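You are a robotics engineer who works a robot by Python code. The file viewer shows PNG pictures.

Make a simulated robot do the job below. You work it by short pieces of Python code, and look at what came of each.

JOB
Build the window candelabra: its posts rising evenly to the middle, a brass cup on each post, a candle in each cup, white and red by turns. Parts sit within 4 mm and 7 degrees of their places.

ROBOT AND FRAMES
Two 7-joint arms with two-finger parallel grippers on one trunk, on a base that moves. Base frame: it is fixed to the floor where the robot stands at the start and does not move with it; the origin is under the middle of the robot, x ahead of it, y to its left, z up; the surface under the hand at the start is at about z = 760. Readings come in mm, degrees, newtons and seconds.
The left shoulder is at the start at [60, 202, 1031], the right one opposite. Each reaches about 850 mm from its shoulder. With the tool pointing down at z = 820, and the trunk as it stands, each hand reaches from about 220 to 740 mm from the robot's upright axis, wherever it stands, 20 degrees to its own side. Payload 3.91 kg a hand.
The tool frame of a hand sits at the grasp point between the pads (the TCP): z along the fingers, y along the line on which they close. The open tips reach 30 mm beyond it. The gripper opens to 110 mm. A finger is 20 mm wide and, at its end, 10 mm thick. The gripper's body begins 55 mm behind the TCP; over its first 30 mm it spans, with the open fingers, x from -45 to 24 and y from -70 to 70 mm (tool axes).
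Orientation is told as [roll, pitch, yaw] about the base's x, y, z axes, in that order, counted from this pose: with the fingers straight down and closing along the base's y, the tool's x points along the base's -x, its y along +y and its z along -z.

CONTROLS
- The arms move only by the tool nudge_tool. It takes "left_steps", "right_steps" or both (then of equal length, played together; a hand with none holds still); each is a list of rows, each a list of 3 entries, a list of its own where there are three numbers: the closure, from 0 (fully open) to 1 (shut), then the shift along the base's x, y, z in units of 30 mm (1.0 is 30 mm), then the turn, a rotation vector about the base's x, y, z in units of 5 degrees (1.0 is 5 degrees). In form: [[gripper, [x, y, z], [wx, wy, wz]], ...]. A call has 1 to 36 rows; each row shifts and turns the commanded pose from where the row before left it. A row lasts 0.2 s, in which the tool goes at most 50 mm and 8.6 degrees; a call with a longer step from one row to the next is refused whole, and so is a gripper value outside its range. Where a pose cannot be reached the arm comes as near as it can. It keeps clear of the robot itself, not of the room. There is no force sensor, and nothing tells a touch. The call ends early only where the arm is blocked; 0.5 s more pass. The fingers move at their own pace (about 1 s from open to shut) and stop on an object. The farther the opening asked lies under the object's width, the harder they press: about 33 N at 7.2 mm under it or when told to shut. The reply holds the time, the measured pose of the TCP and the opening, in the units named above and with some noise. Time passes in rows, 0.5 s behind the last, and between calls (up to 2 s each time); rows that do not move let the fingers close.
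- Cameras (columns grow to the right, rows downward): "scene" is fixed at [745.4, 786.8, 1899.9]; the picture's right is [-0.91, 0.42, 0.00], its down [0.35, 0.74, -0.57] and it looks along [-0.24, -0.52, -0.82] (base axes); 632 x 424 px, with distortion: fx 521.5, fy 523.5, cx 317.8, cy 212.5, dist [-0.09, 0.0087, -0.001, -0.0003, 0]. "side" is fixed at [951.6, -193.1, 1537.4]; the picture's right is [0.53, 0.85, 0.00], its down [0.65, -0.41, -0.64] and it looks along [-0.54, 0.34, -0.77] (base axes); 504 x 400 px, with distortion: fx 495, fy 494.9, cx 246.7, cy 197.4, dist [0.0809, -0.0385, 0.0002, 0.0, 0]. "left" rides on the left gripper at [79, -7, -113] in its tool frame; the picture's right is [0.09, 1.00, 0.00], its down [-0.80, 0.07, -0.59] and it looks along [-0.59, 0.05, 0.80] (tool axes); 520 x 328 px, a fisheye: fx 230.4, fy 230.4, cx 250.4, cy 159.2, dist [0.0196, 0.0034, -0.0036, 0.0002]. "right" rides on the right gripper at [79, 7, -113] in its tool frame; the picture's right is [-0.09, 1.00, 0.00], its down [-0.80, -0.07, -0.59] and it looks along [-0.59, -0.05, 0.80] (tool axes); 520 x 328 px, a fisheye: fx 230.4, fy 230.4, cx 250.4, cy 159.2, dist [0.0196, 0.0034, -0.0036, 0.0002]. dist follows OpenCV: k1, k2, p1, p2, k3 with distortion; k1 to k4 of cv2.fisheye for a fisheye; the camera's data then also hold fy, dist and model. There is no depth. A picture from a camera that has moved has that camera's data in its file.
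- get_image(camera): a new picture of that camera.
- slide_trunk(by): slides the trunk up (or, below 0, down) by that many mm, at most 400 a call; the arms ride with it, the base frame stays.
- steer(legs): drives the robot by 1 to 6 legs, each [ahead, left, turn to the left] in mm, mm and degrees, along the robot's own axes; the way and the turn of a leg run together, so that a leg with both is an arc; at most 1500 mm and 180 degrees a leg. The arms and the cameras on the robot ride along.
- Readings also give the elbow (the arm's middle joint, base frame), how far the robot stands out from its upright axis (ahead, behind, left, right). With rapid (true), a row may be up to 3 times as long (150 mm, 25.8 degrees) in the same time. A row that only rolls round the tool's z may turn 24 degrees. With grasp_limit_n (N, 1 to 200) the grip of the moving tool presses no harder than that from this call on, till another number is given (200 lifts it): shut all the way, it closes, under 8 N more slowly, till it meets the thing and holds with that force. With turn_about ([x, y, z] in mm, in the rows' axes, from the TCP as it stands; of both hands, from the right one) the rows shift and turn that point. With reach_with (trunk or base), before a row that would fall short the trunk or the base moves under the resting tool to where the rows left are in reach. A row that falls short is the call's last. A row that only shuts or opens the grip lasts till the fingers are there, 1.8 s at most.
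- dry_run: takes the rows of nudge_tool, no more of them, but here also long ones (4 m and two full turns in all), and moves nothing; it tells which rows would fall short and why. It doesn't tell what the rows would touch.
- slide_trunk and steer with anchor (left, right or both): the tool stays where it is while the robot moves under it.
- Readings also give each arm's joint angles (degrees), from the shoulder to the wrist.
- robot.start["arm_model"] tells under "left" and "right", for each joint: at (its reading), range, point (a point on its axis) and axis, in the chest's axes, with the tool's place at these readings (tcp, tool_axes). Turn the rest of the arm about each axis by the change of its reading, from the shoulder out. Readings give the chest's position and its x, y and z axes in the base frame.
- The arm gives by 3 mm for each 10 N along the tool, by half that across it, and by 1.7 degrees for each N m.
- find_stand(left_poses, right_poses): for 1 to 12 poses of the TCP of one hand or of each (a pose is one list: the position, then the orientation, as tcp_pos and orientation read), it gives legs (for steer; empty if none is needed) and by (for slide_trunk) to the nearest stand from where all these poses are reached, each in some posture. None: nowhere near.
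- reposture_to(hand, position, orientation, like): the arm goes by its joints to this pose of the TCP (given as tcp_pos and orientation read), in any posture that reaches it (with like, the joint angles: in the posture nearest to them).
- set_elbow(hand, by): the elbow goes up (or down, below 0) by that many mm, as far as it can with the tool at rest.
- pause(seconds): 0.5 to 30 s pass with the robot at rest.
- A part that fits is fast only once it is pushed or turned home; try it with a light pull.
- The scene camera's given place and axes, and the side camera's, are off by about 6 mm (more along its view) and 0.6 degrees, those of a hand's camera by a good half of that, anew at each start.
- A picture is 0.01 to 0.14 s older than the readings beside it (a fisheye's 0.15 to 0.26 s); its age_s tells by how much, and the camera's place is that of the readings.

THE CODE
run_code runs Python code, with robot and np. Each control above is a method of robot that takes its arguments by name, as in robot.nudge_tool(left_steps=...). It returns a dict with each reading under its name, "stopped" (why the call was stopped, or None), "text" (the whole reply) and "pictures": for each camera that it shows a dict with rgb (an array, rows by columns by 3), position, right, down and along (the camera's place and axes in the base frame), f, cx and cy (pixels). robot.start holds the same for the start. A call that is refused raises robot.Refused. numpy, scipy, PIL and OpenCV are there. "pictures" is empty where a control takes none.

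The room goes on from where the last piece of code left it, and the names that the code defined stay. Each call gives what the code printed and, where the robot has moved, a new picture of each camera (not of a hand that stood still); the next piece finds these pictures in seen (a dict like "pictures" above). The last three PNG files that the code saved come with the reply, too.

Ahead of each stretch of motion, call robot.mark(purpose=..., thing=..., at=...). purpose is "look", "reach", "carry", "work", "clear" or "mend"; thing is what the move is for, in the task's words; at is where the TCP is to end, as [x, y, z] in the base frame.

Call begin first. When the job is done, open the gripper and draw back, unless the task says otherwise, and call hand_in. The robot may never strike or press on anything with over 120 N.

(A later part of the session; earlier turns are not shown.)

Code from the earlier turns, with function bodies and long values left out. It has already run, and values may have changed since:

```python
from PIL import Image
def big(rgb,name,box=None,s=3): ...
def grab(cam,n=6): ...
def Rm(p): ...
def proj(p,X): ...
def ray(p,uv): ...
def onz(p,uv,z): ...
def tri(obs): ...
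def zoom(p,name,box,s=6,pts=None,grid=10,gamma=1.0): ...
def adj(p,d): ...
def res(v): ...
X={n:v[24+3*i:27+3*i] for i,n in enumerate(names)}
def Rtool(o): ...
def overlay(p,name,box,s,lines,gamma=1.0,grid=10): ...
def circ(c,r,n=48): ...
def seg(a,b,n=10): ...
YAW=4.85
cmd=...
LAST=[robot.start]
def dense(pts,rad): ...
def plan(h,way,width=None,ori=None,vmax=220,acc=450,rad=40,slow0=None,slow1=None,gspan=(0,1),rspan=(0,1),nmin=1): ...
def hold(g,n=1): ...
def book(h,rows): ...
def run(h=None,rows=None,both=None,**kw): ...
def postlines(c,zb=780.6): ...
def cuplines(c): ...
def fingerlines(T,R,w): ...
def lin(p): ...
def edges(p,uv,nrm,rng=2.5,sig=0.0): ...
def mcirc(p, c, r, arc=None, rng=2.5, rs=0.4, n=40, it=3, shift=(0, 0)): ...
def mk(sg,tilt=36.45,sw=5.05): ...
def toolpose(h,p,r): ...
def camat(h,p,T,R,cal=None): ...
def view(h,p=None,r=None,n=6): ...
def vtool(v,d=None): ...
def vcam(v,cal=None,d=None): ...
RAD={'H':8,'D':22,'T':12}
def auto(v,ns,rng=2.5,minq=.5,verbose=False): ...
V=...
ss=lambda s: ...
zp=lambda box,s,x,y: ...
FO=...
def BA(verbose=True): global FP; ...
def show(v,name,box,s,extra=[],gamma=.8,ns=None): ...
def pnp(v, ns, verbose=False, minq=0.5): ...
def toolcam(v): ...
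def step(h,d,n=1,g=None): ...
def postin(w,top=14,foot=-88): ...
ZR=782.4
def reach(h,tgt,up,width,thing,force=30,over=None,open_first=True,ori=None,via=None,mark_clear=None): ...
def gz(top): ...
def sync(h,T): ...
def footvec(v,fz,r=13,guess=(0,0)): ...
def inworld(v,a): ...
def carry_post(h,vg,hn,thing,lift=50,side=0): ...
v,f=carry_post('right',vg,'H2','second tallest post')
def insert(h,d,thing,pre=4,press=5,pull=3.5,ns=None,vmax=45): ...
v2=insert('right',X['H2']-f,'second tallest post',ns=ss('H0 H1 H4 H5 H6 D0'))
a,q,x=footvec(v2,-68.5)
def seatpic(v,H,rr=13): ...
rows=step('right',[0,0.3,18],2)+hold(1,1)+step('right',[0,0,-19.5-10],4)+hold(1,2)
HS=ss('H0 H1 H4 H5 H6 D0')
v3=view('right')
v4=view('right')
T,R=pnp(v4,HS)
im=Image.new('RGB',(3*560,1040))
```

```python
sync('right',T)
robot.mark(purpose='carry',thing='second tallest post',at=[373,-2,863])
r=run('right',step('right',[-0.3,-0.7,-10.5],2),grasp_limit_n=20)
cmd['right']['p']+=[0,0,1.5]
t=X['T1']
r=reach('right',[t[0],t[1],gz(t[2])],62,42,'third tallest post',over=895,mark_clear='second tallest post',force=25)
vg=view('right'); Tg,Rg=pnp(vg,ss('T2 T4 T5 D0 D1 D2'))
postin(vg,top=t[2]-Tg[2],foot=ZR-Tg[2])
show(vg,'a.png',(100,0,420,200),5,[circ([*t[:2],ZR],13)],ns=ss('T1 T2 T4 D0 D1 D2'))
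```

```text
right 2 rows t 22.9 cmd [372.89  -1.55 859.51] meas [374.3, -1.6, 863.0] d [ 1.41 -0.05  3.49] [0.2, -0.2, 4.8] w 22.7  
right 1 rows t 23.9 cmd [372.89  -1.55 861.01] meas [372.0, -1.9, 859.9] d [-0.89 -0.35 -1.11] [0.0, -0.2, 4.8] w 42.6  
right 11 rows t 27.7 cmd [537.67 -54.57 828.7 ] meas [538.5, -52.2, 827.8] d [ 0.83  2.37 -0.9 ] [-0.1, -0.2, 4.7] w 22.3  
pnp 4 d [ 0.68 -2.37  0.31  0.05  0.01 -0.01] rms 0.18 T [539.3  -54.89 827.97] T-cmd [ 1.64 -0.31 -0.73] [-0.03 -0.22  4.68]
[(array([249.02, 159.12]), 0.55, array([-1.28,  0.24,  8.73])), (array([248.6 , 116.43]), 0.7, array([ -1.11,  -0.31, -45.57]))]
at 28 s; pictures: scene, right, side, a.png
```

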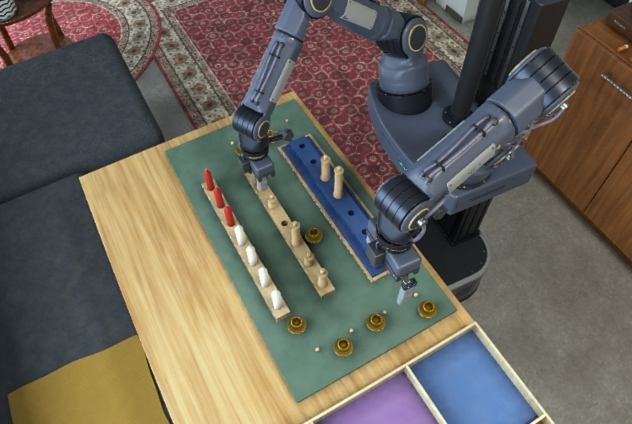

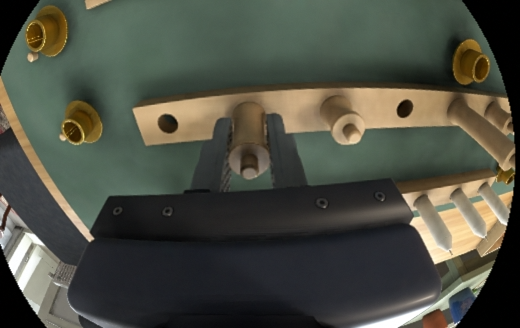

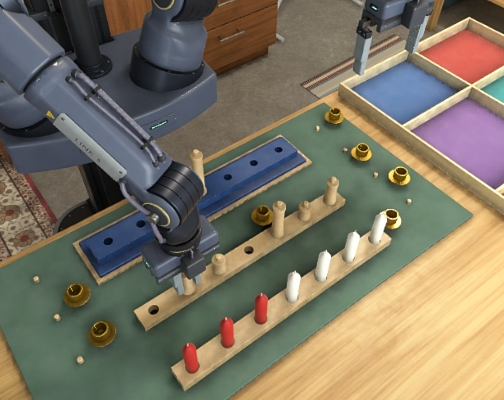

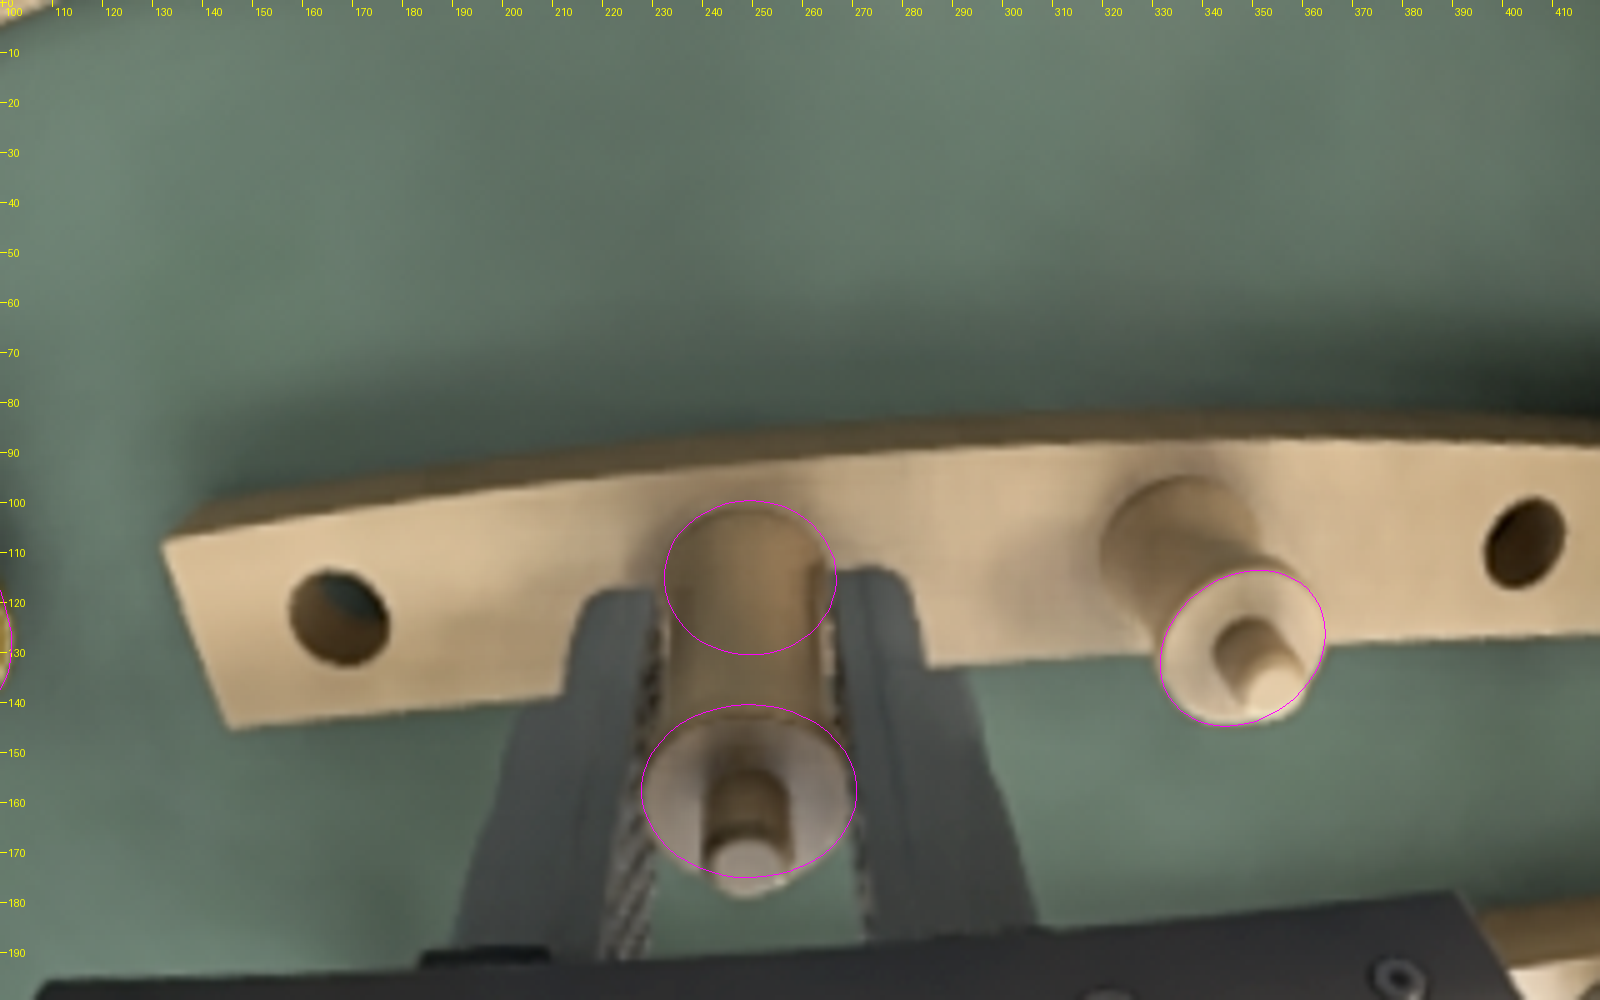

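```python
FREE=ss('H0 H1 H4 H5 H6')
v,f=carry_post('right',vg,'H1','third tallest post')
```

```text
right 10 rows t 29.8 cmd [378.49 -67.45 863.03] meas [376.1, -67.4, 863.3] d [-2.39  0.05  0.27] [-0.1, -0.2, 4.7] w 22.3  
pnp 5 d [ 1.02  0.1  -0.5  -0.03  0.    0.08] rms 0.11 T [377.9  -67.52 863.08] T-cmd [-0.59 -0.07  0.05] [-0.11 -0.17  4.78]
foot in hand [ -1.11  -0.31 -45.57] [ -1.35  -0.5  -45.57] 0.5 [-0.28 -0.26 -0.16] foot [376.74 -68.2  817.5 ] hole [377.58 -67.86 796.45] corr [  0.84   0.35 -21.05]
at 30 s; pictures: scene, right, side, a.png
```

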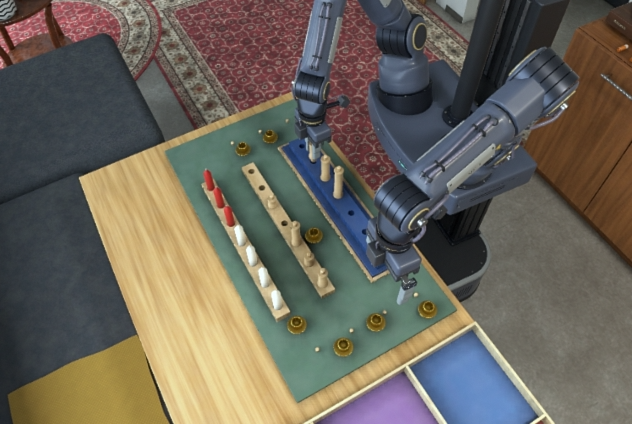

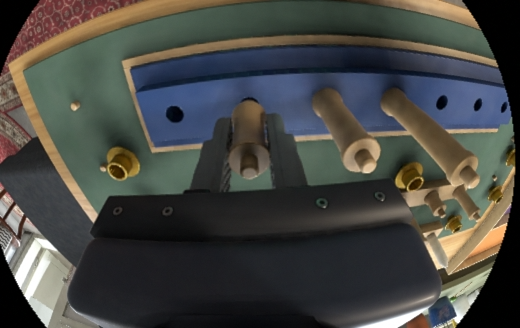

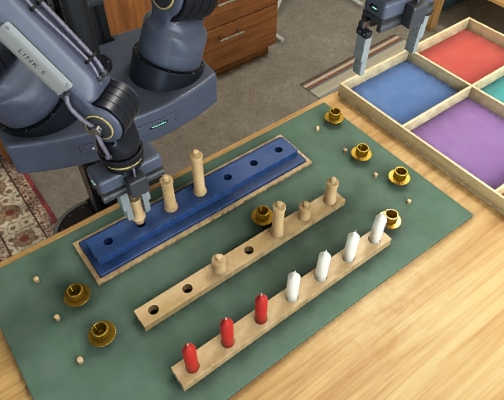

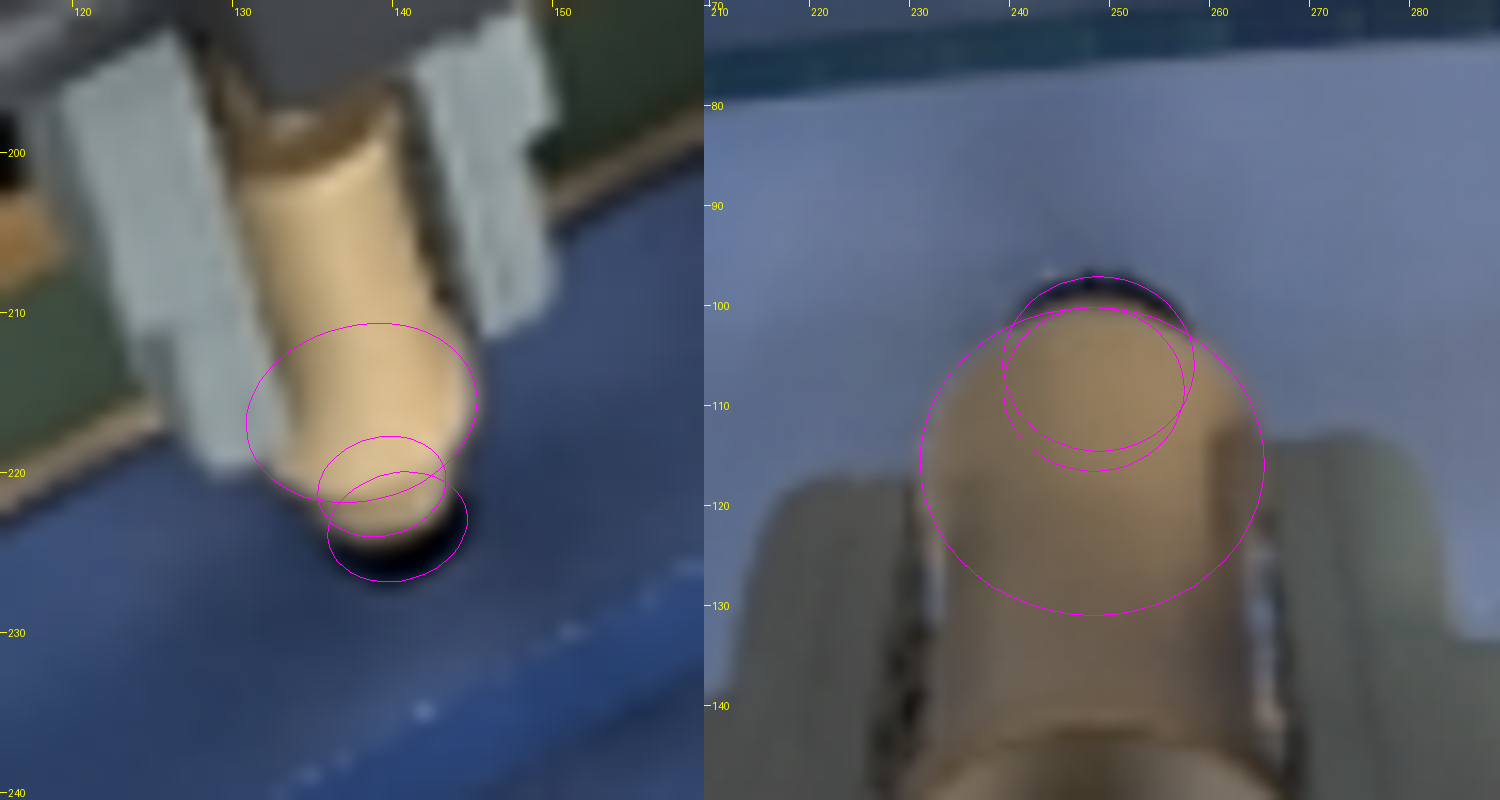

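```python
def insert(h,d,pre=4,press=4,ns=None,vmax=45):
    c=cmd[h]['p'].copy(); seat=c+d
    rows=plan(h,[c+[d[0],d[1],-pre],seat-[0,0,press]],vmax=vmax,rad=2)+hold(1,1)+step(h,[0,0,press-.5],1)
    r=run(h,rows)
    v=view(h); T,R=pnp(v,ns); e=T-seat; print('TCP - expected seat',e)
    return v,e
v2,e=insert('right',X['H1']-f,ns=ss('H0 H4 H5 H6 D0')); postin(v2,8.73,-45.57); seatpic(v2,X['H1'])
a,q,x=footvec(v2,-45.57); assert e[2]<1.5 and abs(a[0]+1.3)<2
t=X['T2']
r=reach('right',[t[0]-.7,t[1],gz(t[2])],60,42,'short post',over=885,mark_clear='third tallest post',force=25,via=[[450,-55,905]])
vg=view('right'); Tg,Rg=pnp(vg,ss('T4 T5 T6 D0 D1 D2'))
postin(vg,top=t[2]-Tg[2],foot=ZR-Tg[2])
show(vg,'b.png',(100,0,420,200),5,[circ([*t[:2],ZR],13)],ns=ss('T2 T4 T5 D0 D1 D2'))
```

```text
right 6 rows t 31.2 cmd [378.74 -67.17 841.53] meas [378.0, -69.2, 841.7] d [-0.74 -2.03  0.17] [0.0, -0.3, 4.7] w 22.4  
pnp 4 d [-0.34 -0.4  -0.71  0.    0.01  0.08] rms 0.12 T [378.61 -68.16 840.87] T-cmd [-0.13 -1.   -0.66] [ 0.01 -0.24  4.73]
TCP - expected seat [-0.13 -1.   -1.16]
[(array([248.96, 159.28]), 0.55, array([-1.18,  0.2 ,  8.73])), (array([248.79, 116.81]), 0.49, array([ -0.78,  -0.2 , -45.57]))]
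right 1 rows t 32.5 cmd [378.74 -67.17 841.53] meas [377.9, -69.5, 841.6] d [-0.84 -2.33  0.07] [-0.1, -0.3, 4.7] w 42.4  
right 11 rows t 36.1 cmd [531.29  11.25 823.4 ] meas [531.4, 11.6, 824.4] d [0.11 0.35 1.  ] [-0.2, -0.3, 4.6] w 22.4  
pnp 4 d [ 0.06 -0.34 -0.92  0.01 -0.01  0.08] rms 0.16 T [531.11  11.18 823.3 ] T-cmd [-0.18 -0.07 -0.1 ] [-0.19 -0.3   4.7 ]
[(array([249.18, 142.92]), 0.58, array([  0.36,   0.11, -10.58])), (array([249.32, 120.78]), 0.46, array([  0.24,   0.13, -40.9 ]))]
at 36 s; pictures: scene, right, side, a.png, b.png
```

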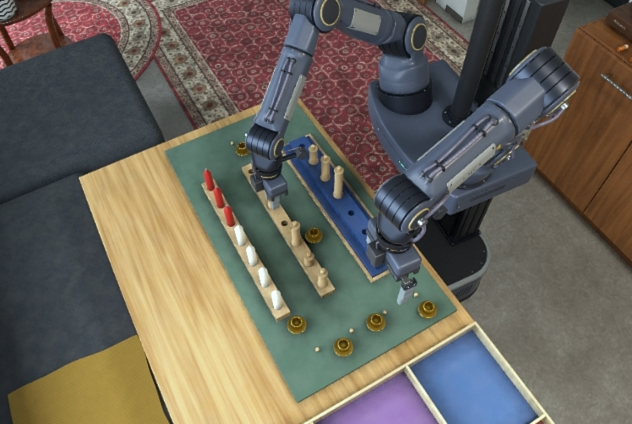

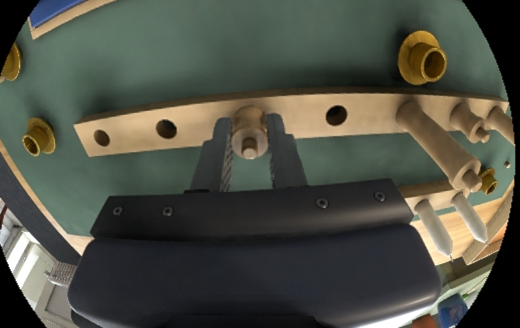

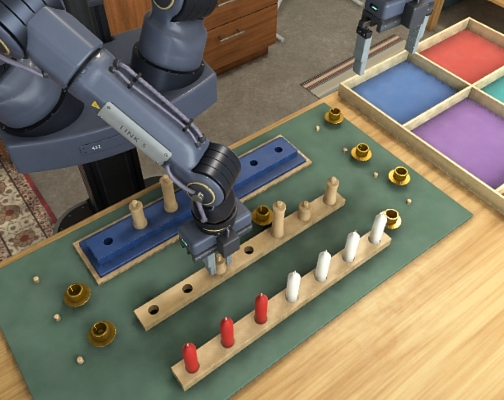

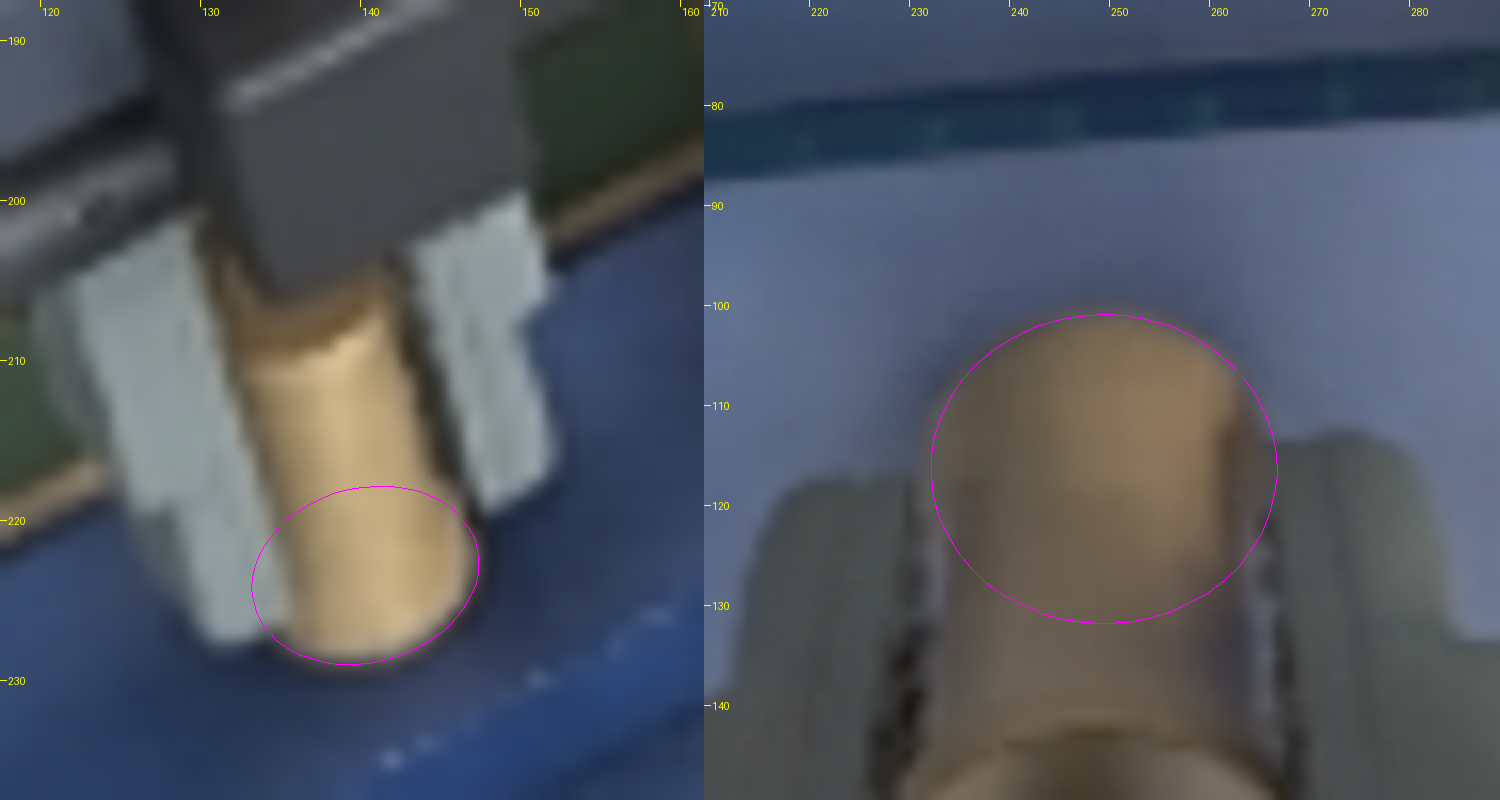

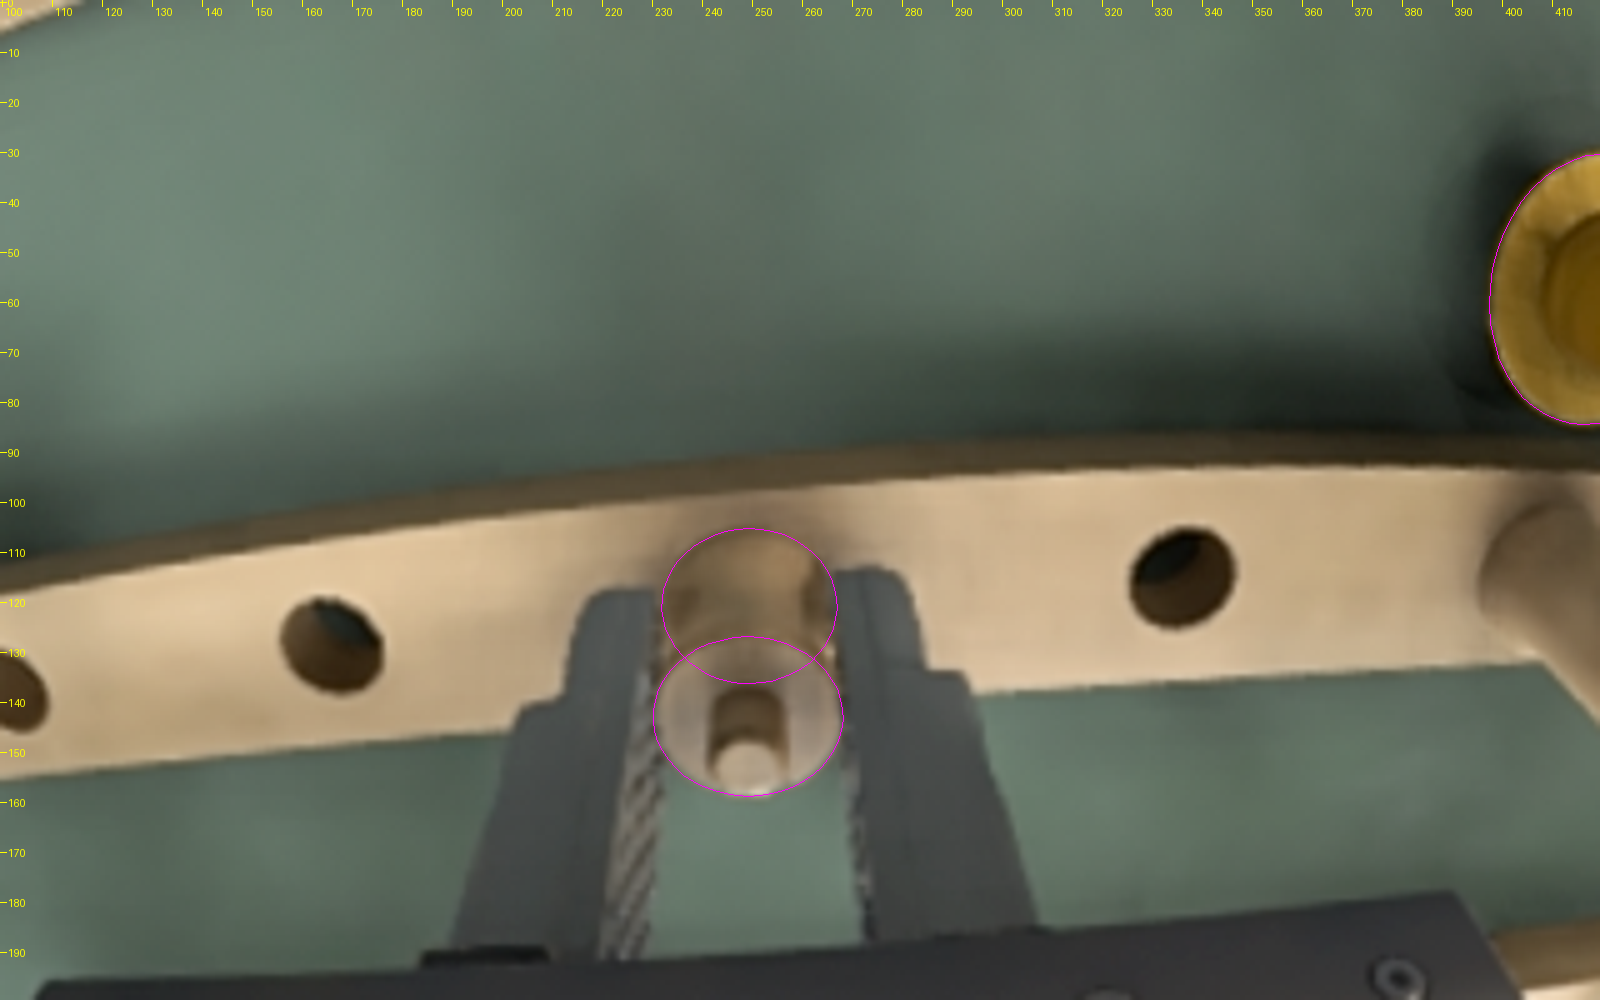

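```python
RAD.update({'Q':8,'U':12})
for i in range(7): X['Q%d'%i]=np.array([*X['T%d'%i][:2],ZR])
def auto(v,ns,rng=2.5,minq=.5,verbose=False):
    p=vcam(v); H,W=p['rgb'].shape[:2]
    for n in ns:
        uv=proj(p,X[n])[0]
        if not(4<uv[0]<W-4 and 4<uv[1]<H-4): continue
        u,x,q,sd=mcirc(p,X[n],RAD[n[0]],rng=rng)
        if verbose: print(n,u,x,round(q,2))
        if q>=minq and abs(x[2])<.6: v['obs'][n]=(u,{'H':.12,'D':.3,'T':.22,'Q':.15,'U':.22}.get(n[0],.3))
auto(vg,ss('Q0 Q1 Q3'),verbose=True); V.append(vg); V.append(v)
FREE=ss('H0 H4 H5 H6')
v,f=carry_post('right',vg,'H0','short post')
```

```text
Q0 [101.2  137.81] [-0.42 -0.61  0.61] 0.91
Q1 [165.87 128.94] [-0.17 -0.72  0.8 ] 0.86
Q3 [336.13 115.36] [ 0.17 -0.7   0.81] 0.87
right 11 rows t 38.4 cmd [ 382.74 -133.66  858.35] meas [380.5, -133.6, 858.5] d [-2.24  0.06  0.15] [0.0, 0.0, 4.8] w 22.4  
pnp 3 d [ 0.35  0.62 -1.03 -0.    0.   -0.04] rms 0.09 T [ 381.89 -133.23  857.72] T-cmd [-0.85  0.43 -0.63] [ 0.01 -0.08  4.69]
foot in hand [  0.24   0.13 -40.9 ] [  0.31  -0.12 -40.9 ] 0.54 [-0.32  0.11 -0.06] foot [ 382.26 -133.31  816.83] hole [ 383.2  -133.64  796.46] corr [  0.93  -0.32 -20.37]
at 38 s; pictures: scene, right, side, a.png
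```

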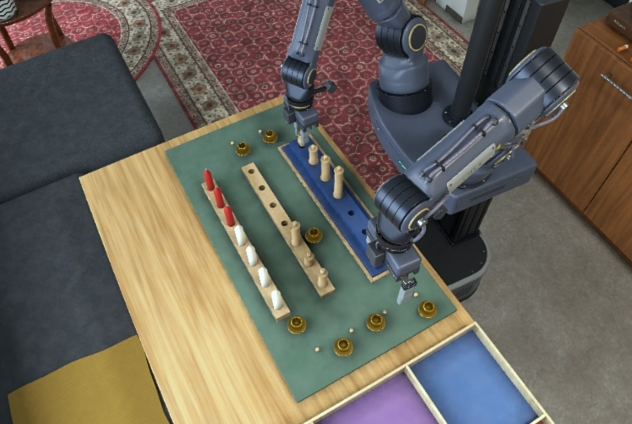

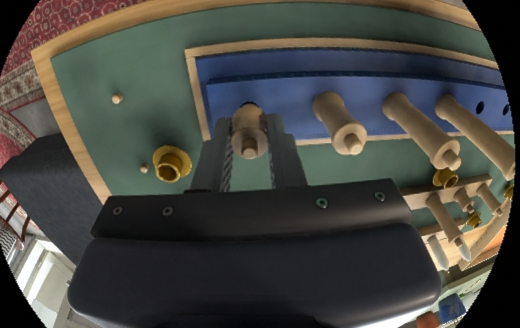

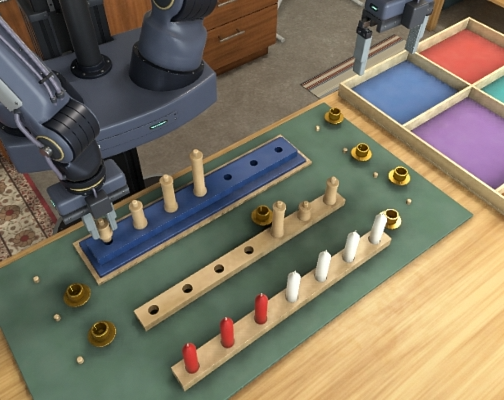

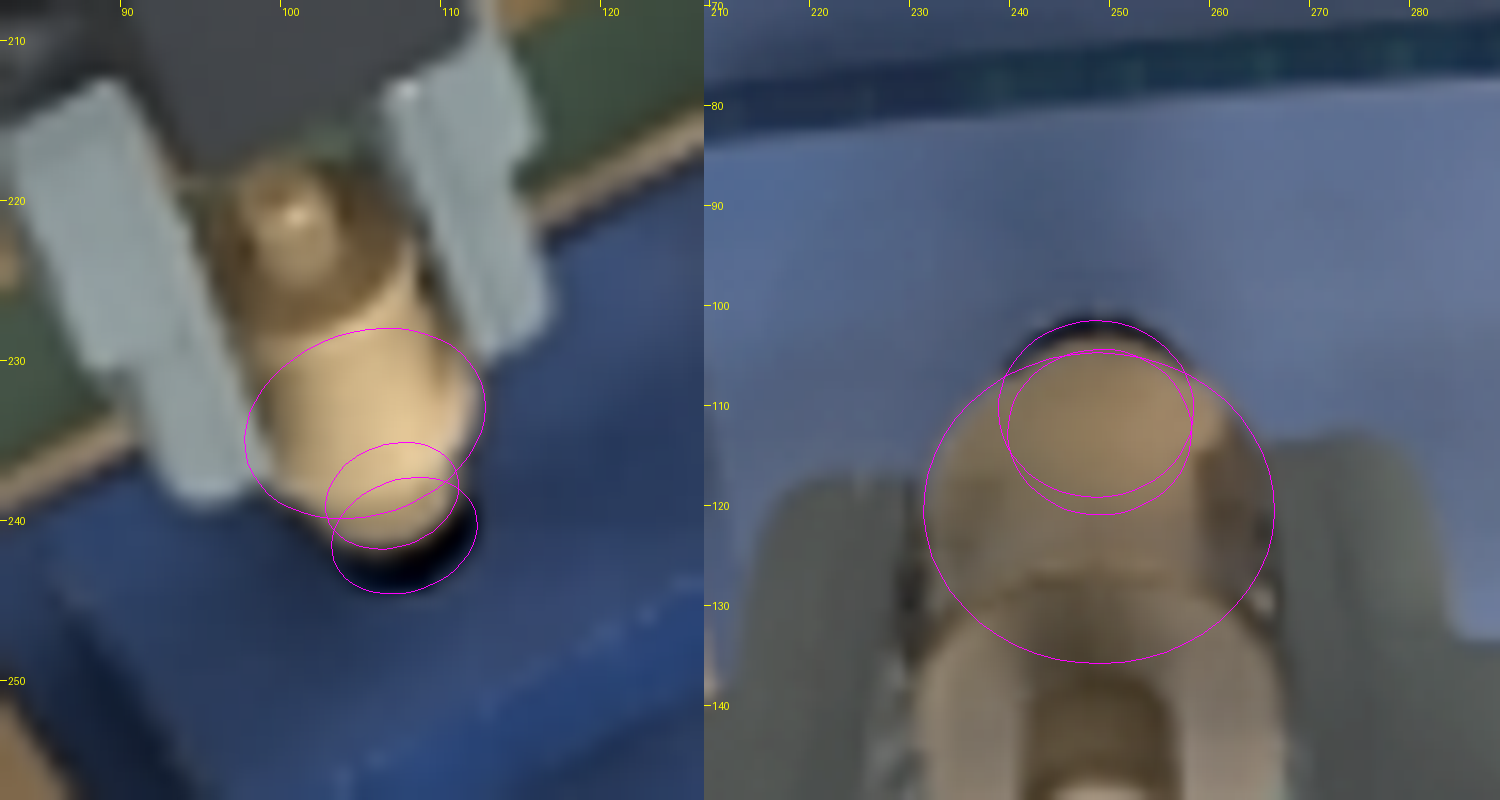

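```python
LEN=[30,54,78,102,78,54,30]
for i in range(7): X['U%d'%i]=X['H%d'%i]+[0,0,LEN[i]]
V.append(v)
v2,e=insert('right',X['H0']-f,ns=ss('H4 H5 H6 D0')); postin(v2,-10.58,-40.9); seatpic(v2,X['H0'])
assert e[2]<1.5
robot.mark(purpose='clear',thing='short post',at=[383,-134,880])
run('right',hold(1-42/110))
sync('left',[438.2,416.1,1041])
c=cmd['right']['p']; t=X['T4']; d=X['D0']
rr=plan('right',[c+[0,0,48],[d[0],d[1],885],[d[0],d[1],858]],width=44,rad=22)
rl=plan('left',[[t[0],t[1],965],[t[0],t[1],917]],width=44,ori=[0,0,YAW],rad=40)
print(robot.dry_run(left_steps=rl)['text'])
robot.mark(purpose='reach',thing='second tallest post',at=[round(t[0],1),round(t[1],1),853])
r=run(both={'right':rr,'left':rl+hold(rl[-1][0],2)})
vl=view('left'); vr=view('right')
show(vl,'b.png',(60,0,440,200),4,ns=ss('T4 T5 T6 Q1 Q2 Q3 D2 D4 D5 D6 H4 H5 H6'))
show(vr,'c.png',(100,0,480,200),4,ns=ss('D0 D1 C0 C1 U0 U1 U2 Q0 Q1 Q2'))
```

```text
right 6 rows t 39.9 cmd [ 382.82 -133.56  836.85] meas [381.5, -134.0, 837.1] d [-1.32 -0.44  0.25] [0.1, 0.0, 4.7] w 22.4  
pnp 2 d [-0.06 -0.14 -1.09 -0.02 -0.    0.  ] rms 0.02 T [ 382.77 -134.2   836.25] T-cmd [-0.05 -0.64 -0.6 ] [0.01 0.02 4.65]
TCP - expected seat [-0.05 -0.64 -1.1 ]
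[(array([249.13, 142.31]), 0.54, array([ -0.09,   0.13, -10.58])), (array([249.06, 121.28]), 0.53, array([  0.65,  -0.11, -40.9 ]))]
right 1 rows t 40.6 cmd [ 382.82 -133.56  836.85] meas [382.3, -134.8, 838.2] d [-0.52 -1.24  1.35] [0.0, 0.0, 4.7] w 42.4  
every row is in reach
right 12 rows t 43.8 cmd [ 448.39 -217.35  858.  ] meas [447.9, -219.5, 858.2] d [-0.49 -2.15  0.2 ] [0.2, 0.1, 4.7] w 43.2  
left 12 rows t 43.8 cmd [520.56 143.02 917.  ] meas [521.8, 140.6, 918.2] d [ 1.24 -2.42  1.2 ] [0.1, 0.0, 4.8] w 43.6
at 44 s; pictures: scene, right, left, side, a.png, b.png, c.png
```

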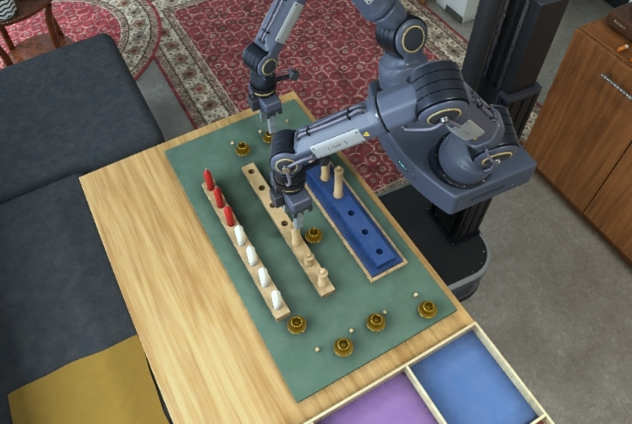

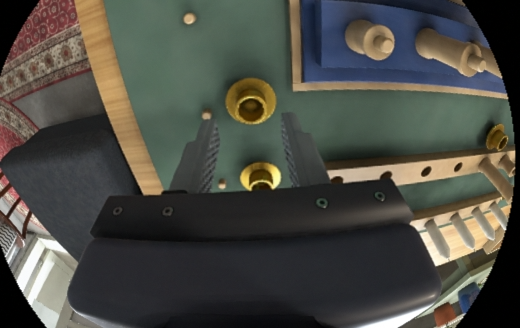

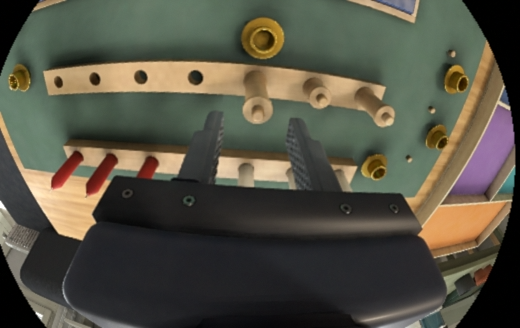

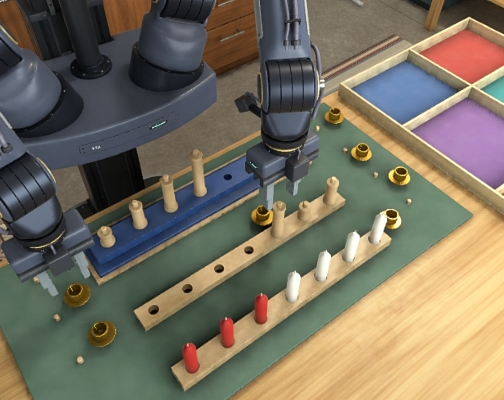

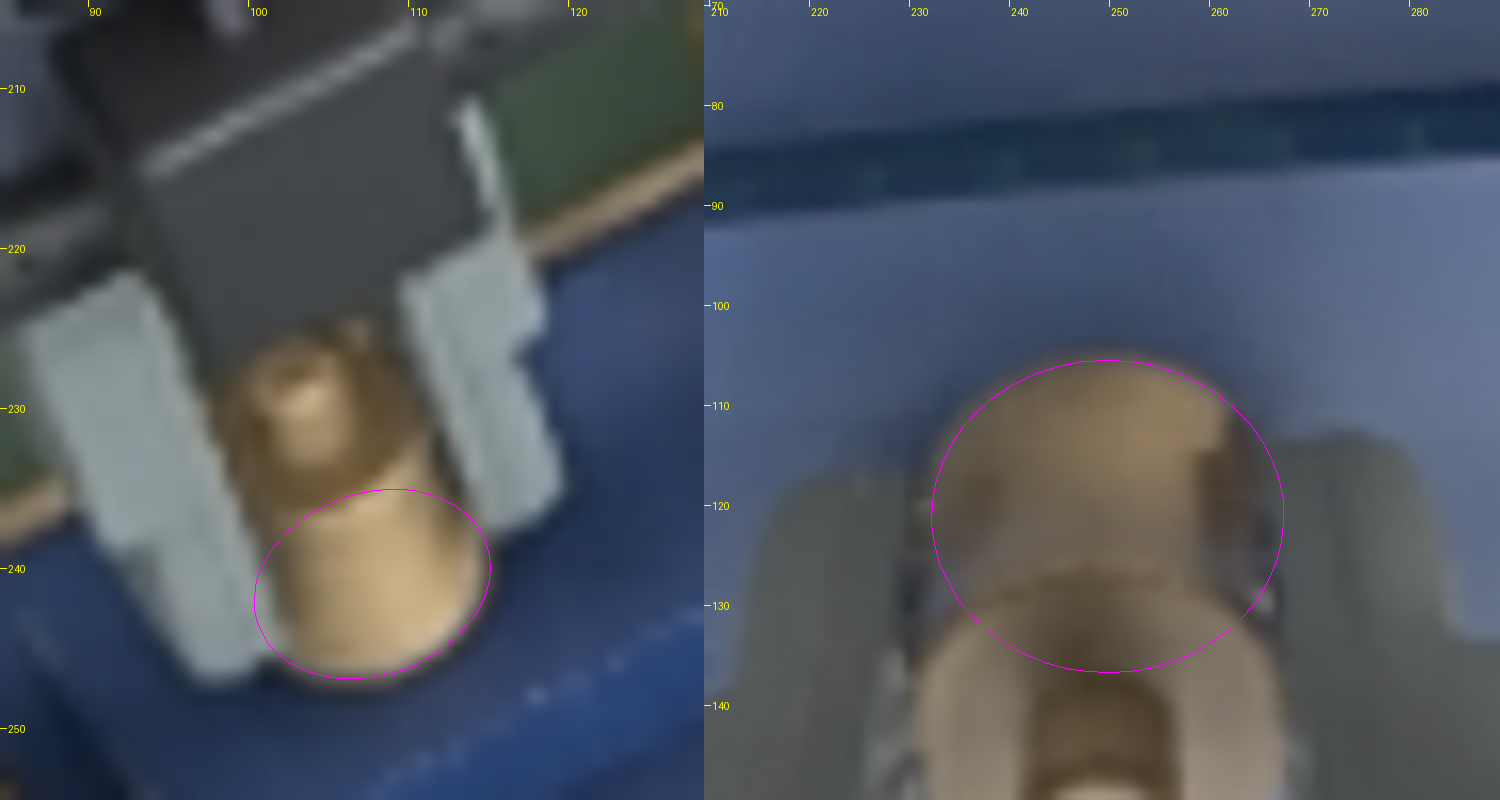

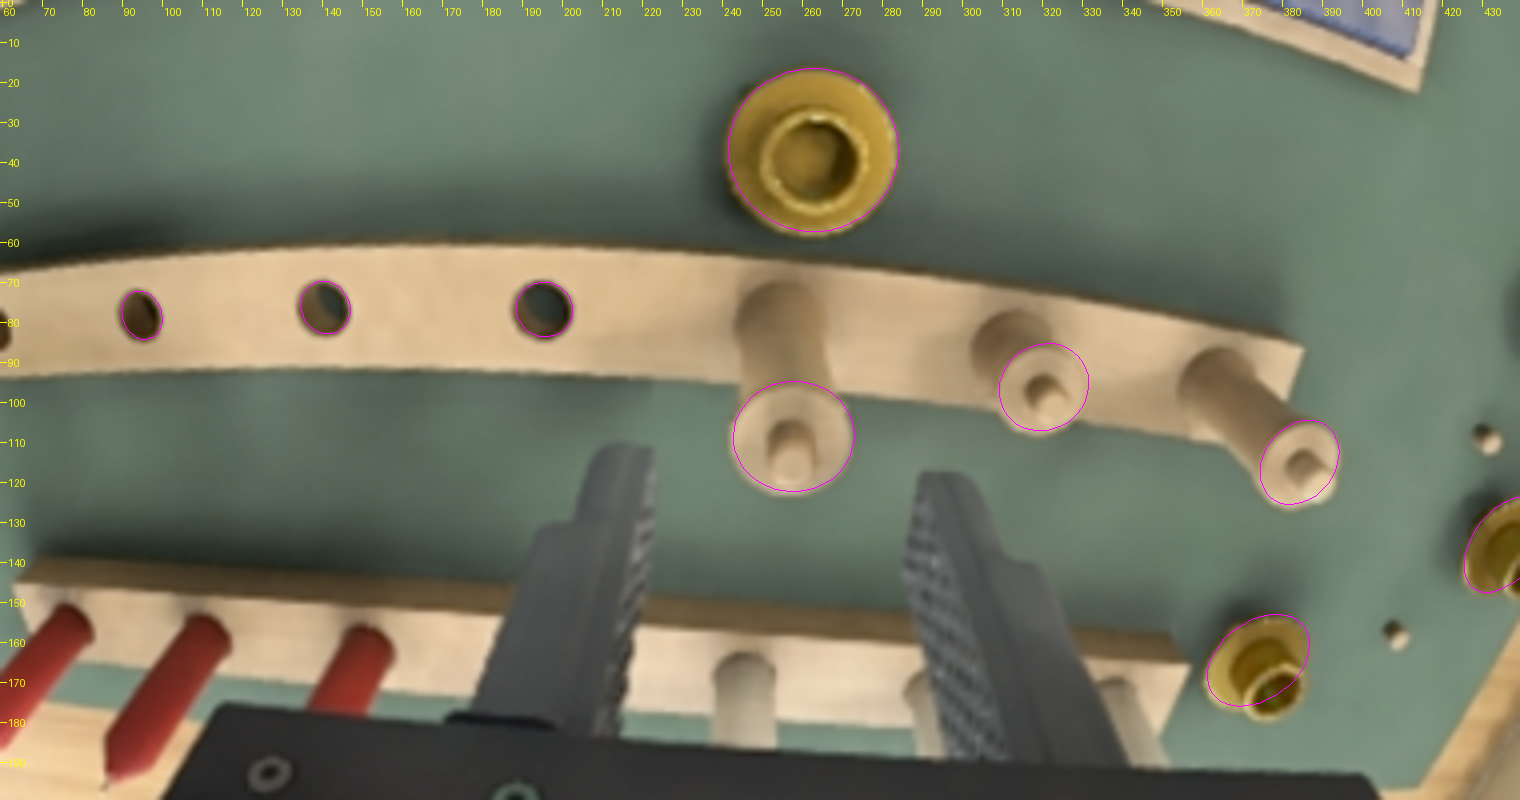

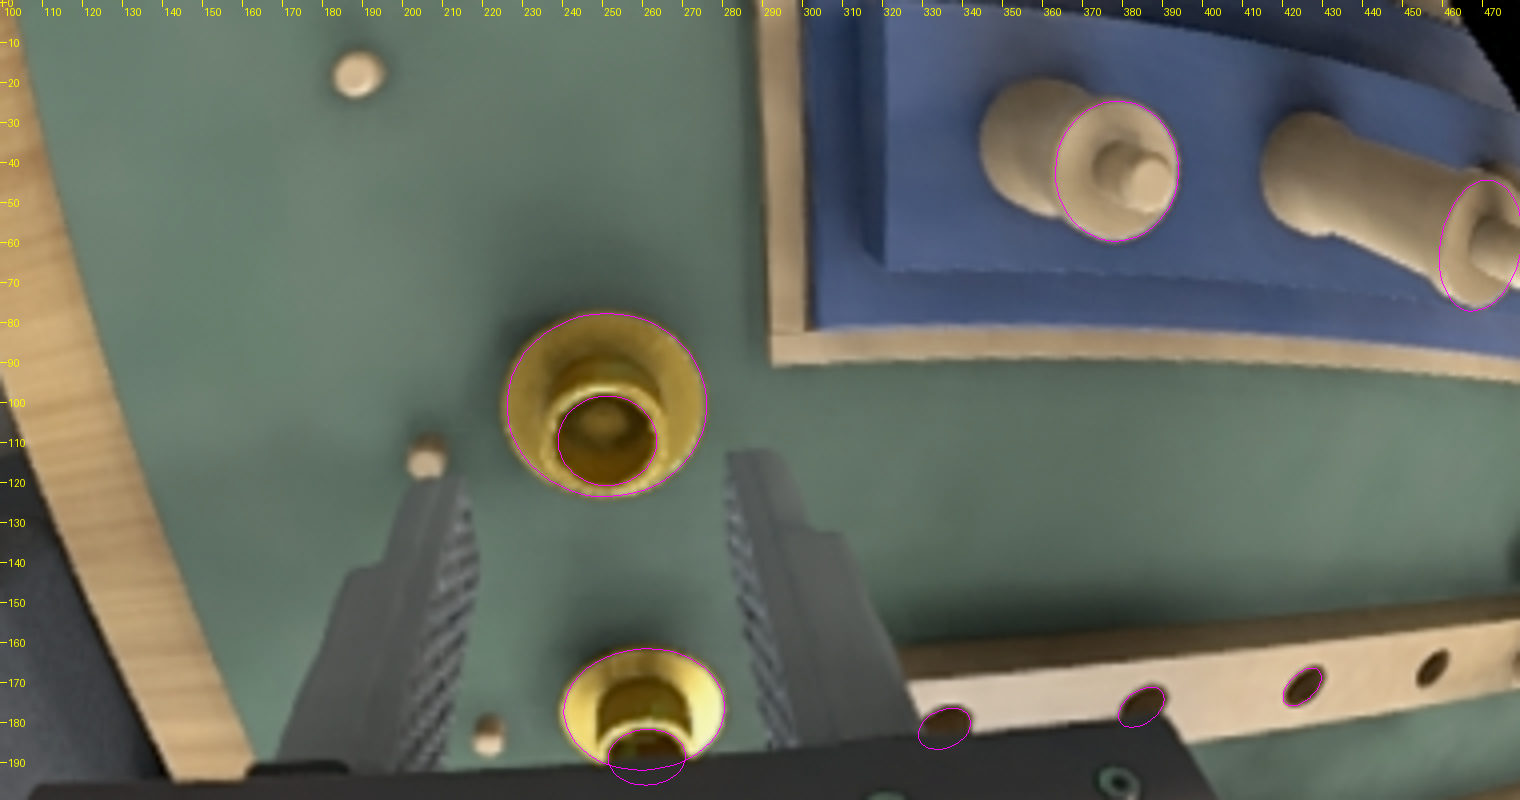

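```python
import time
RAD['Q']=8.5
auto(V[7] if False else vg,ss('Q0 Q1 Q3'))
auto(vl,ss('T4 T5 T6 Q0 Q1 Q2 Q3 D1 D2 D4 D5 D6')); auto(vr,ss('D0 D1 D2 U0 U1 Q1 Q2 Q3'))
for n,x,y in [('G0',355,76),('G1',427,464),('G2',489,742)]: vr['obs'][n]=(zp((100,0),4,x,y),.4)
for n,x,y in [('G5',1490,442),('G6',1399,639),('R2',1304,347),('K2',1190,665),('K0',14,584),('W1',104,788)]: vl['obs'][n]=(zp((60,0),4,x,y),.5)
FO+=[('left',43.8,1,-1,(222.8,111.3)),('left',43.8,1,1,(289.5,117.5))]
s1=view('side',n=10); s2=view('scene',n=10)
auto(s1,ss('Q0 Q1 Q2 Q3 U0 U1 U2 U3 H4'),verbose=True); auto(s2,ss('Q0 Q1 H4 H5 H6'),verbose=True)
V+=[vl,vr,s1,s2]
t0=time.time(); BA(); print(time.time()-t0)
for n in X:
    if n[0] in 'QU': print(n,X[n])
```

```text
Q0 [153.04 309.24] [-0.4  -0.38  0.12] 0.92
Q1 [186.93 287.99] [-0.24 -0.35  0.1 ] 0.92
Q2 [218.56 268.21] [-0.25 -0.24  0.12] 0.95
Q3 [248.36 249.64] [-0.25 -0.2   0.09] 0.96
U0 [103.95 231.44] [-0.22  0.27  0.17] 0.61
U1 [135.02 204.88] [-0.38 -0.27 -0.12] 0.64
U2 [165.91 179.29] [-0.04 -0.4   0.07] 0.46
U3 [195.54 154.27] [-0.31 -0.41 -0.04] 0.53
H4 [227.27 176.63] [0.02 0.05 0.05] 0.97
Q0 [250.98 170.92] [ 0.18 -0.17 -0.07] 0.96
Q1 [261.47 187.38] [ 0.17 -0.16 -0.03] 0.96
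H4 [350.72 212.56] [ 0.07  0.   -0.03] 0.94
H5 [364.55 231.39] [ 0.1  -0.02 -0.  ] 0.95
H6 [379.02 250.96] [ 0.08 -0.18  0.02] 0.98
{'scene': array([-0.78,  0.12, -5.3 ,  0.35,  0.5 , -0.31]), 'side': array([ 0.52,  2.65, -3.65, -0.19,  0.13,  0.24]), 'left': array([-4.08,  1.89,  3.83, -0.19, -0.35,  0.11]), 'right': array([ 0.88,  0.3 ,  2.45,  0.23, -0.  , -0.07])} FP [ 9.66  0.83 29.9 ] cost 78.89383788121987 867
left [ 439.27  416.29 1040.83] [0.16 0.08 0.24 0.02 0.01 0.01]
right [ 365.13  -85.36 1044.4 ] [-0.29  0.03  0.33  0.06  0.02  0.05]
right [ 539.45 -120.12  941.35] [-0.6  -1.04 -0.21  0.04  0.03 -0.03]
right [ 544.43 -121.93  870.23] [-0.17  0.28  0.34 -0.03 -0.01  0.01]
right [368.68  61.58 908.9 ] [ 0.31 -0.24  2.2   0.   -0.02 -0.04]
right [531.05  11.52 824.21] [-0.03 -0.59 -0.33  0.01 -0.02  0.05]
right [376.88 -67.62 863.57] [ 0.74 -0.03  0.02 -0.02 -0.01  0.08]
right [ 381.53 -133.86  858.76] [ 0.07  0.28 -0.35 -0.01  0.   -0.04]
left [522.41 140.29 918.24] [-0.65  0.22 -0.17  0.    0.01  0.01]
right [ 448.33 -219.23  858.4 ] [ 0.31  0.28 -0.46 -0.05 -0.01 -0.06]
H0 [ 383.28 -133.83  796.37]  H1 [377.73 -68.03 796.38]  H2 [372.25  -2.18 796.42]  H3 [366.69  63.67 796.36]  H4 [361.21 129.52 796.27]  H5 [355.6  195.5  796.32]  H6 [350.06 261.29 796.4 ]  
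T0 [ 543.54 -120.48  884.34]  T1 [537.88 -54.76 836.63]  T2 [532.24  11.09 812.65]  T3 [526.74  76.99 860.98]  T4 [520.94 142.92 861.21]  T5 [515.2  208.66 813.09]  T6 [509.81 274.26 837.4 ]  
D0 [ 448.59 -217.81  780.68]  D1 [ 536.7  -207.74  780.64]  D2 [472.69 142.02 780.77]  D3 [317.86 438.55 780.67]  D4 [440.99 415.18 780.65]  D5 [534.43 435.92 780.64]  D6 [607.63 343.43 780.68]  
C0 [ 448.58 -217.8   798.22]  C1 [ 536.68 -207.76  798.3 ]  C2 [472.68 142.02 798.27]  C3 [317.87 438.55 798.24]  C4 [440.99 415.17 798.12]  C5 [534.43 435.92 798.12]  C6 [607.63 343.43 798.19]  
W0 [ 662.44 -110.45  866.75]  W1 [656.52 -44.72 866.21]  W2 [651.35  20.86 867.18]  W6 [629.82 283.55 865.02]  
{'M': np.float64(764.39), 'R': np.float64(780.98), 'K': np.float64(785.15), 'G': np.float64(773.88)}
22.774210929870605
Q0 [ 542.83 -120.77  782.59]
Q1 [537.2  -54.86 782.6 ]
Q2 [531.71  10.96 782.57]
Q3 [526.15  76.83 782.6 ]
Q4 [520.56 143.02 782.4 ]
Q5 [514.69 208.81 782.4 ]
Q6 [509.47 274.15 782.4 ]
U0 [ 383.86 -134.33  826.79]
U1 [377.45 -68.57 850.89]
U2 [372.06  -2.03 874.5 ]
U3 [365.85  63.54 898.9 ]
U4 [360.95 129.6  874.4 ]
U5 [355.38 195.55 850.39]
U6 [349.76 261.43 826.41]
at 44 s; pictures: none, as the robot has not moved
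```

```python
ZR=782.6
sync('left',vtool(vl)[0]); sync('right',vtool(vr)[0])
def down_grip(h,tgt,thing,width=42,force=25):
    c=cmd[h]['p']; t=np.array(tgt,float)
    robot.mark(purpose='reach',thing=thing,at=t.round(1).tolist())
    return run(h,plan(h,[[t[0],t[1],c[2]-15],t],width=width,vmax=130,rad=8)+hold(1.0),grasp_limit_n=force)
t=X['T4']
down_grip('left',[t[0],t[1],gz(t[2])],'second tallest post')
vg=view('left'); Tg,Rg=pnp(vg,ss('T5 T6 Q0 Q1 Q2 Q3 D2 D4 D5 D6'))
o=postin(vg,top=t[2]-Tg[2],foot=ZR-Tg[2]); V.append(vg)
show(vg,'b.png',(100,0,420,200),5,[circ([*t[:2],ZR],13)],ns=ss('T4 T5 Q3 Q2 D2'))
assert 21<LAST[0]['left_gripper_width']<24
FREE=ss('H4 H5 H6 U0 U1 U2 U3')
v,f=carry_post('left',vg,'H4','second tallest post',lift=52,side=4)
```

```text
left 5 rows t 46.3 cmd [520.94 142.92 853.21] meas [523.0, 143.3, 851.2] d [ 2.06  0.38 -2.01] [-0.3, -0.1, 4.7] w 22.4  
pnp 9 d [-0.44 -0.5  -0.21  0.11  0.01 -0.  ] rms 0.1 T [521.73 142.45 851.21] T-cmd [ 0.79 -0.47 -2.  ] [-0.12 -0.12  4.67]
[(array([257.6 , 159.53]), 0.61, array([-1.22,  0.48, 10.  ])), (array([254.6 , 103.97]), 0.64, array([ -0.99,   0.38, -68.61]))]
left 10 rows t 48.4 cmd [362.07 129.34 885.89] meas [360.2, 130.9, 885.5] d [-1.87  1.56 -0.39] [-0.2, -0.2, 4.7] w 22.4  
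pnp 8 d [-0.27 -0.23  0.74  0.02  0.01 -0.01] rms 0.21 T [360.92 130.74 885.77] T-cmd [-1.15  1.39 -0.12] [-0.14 -0.19  4.66]
foot in hand [ -0.99   0.38 -68.61] [ -1.01   0.49 -68.61] 0.73 [ 0.13 -0.01 -0.14] foot [360.12 131.   817.15] hole [361.21 129.52 796.27] corr [  1.09  -1.48 -20.88]
at 48 s; pictures: scene, left, side, b.png, a.png
```

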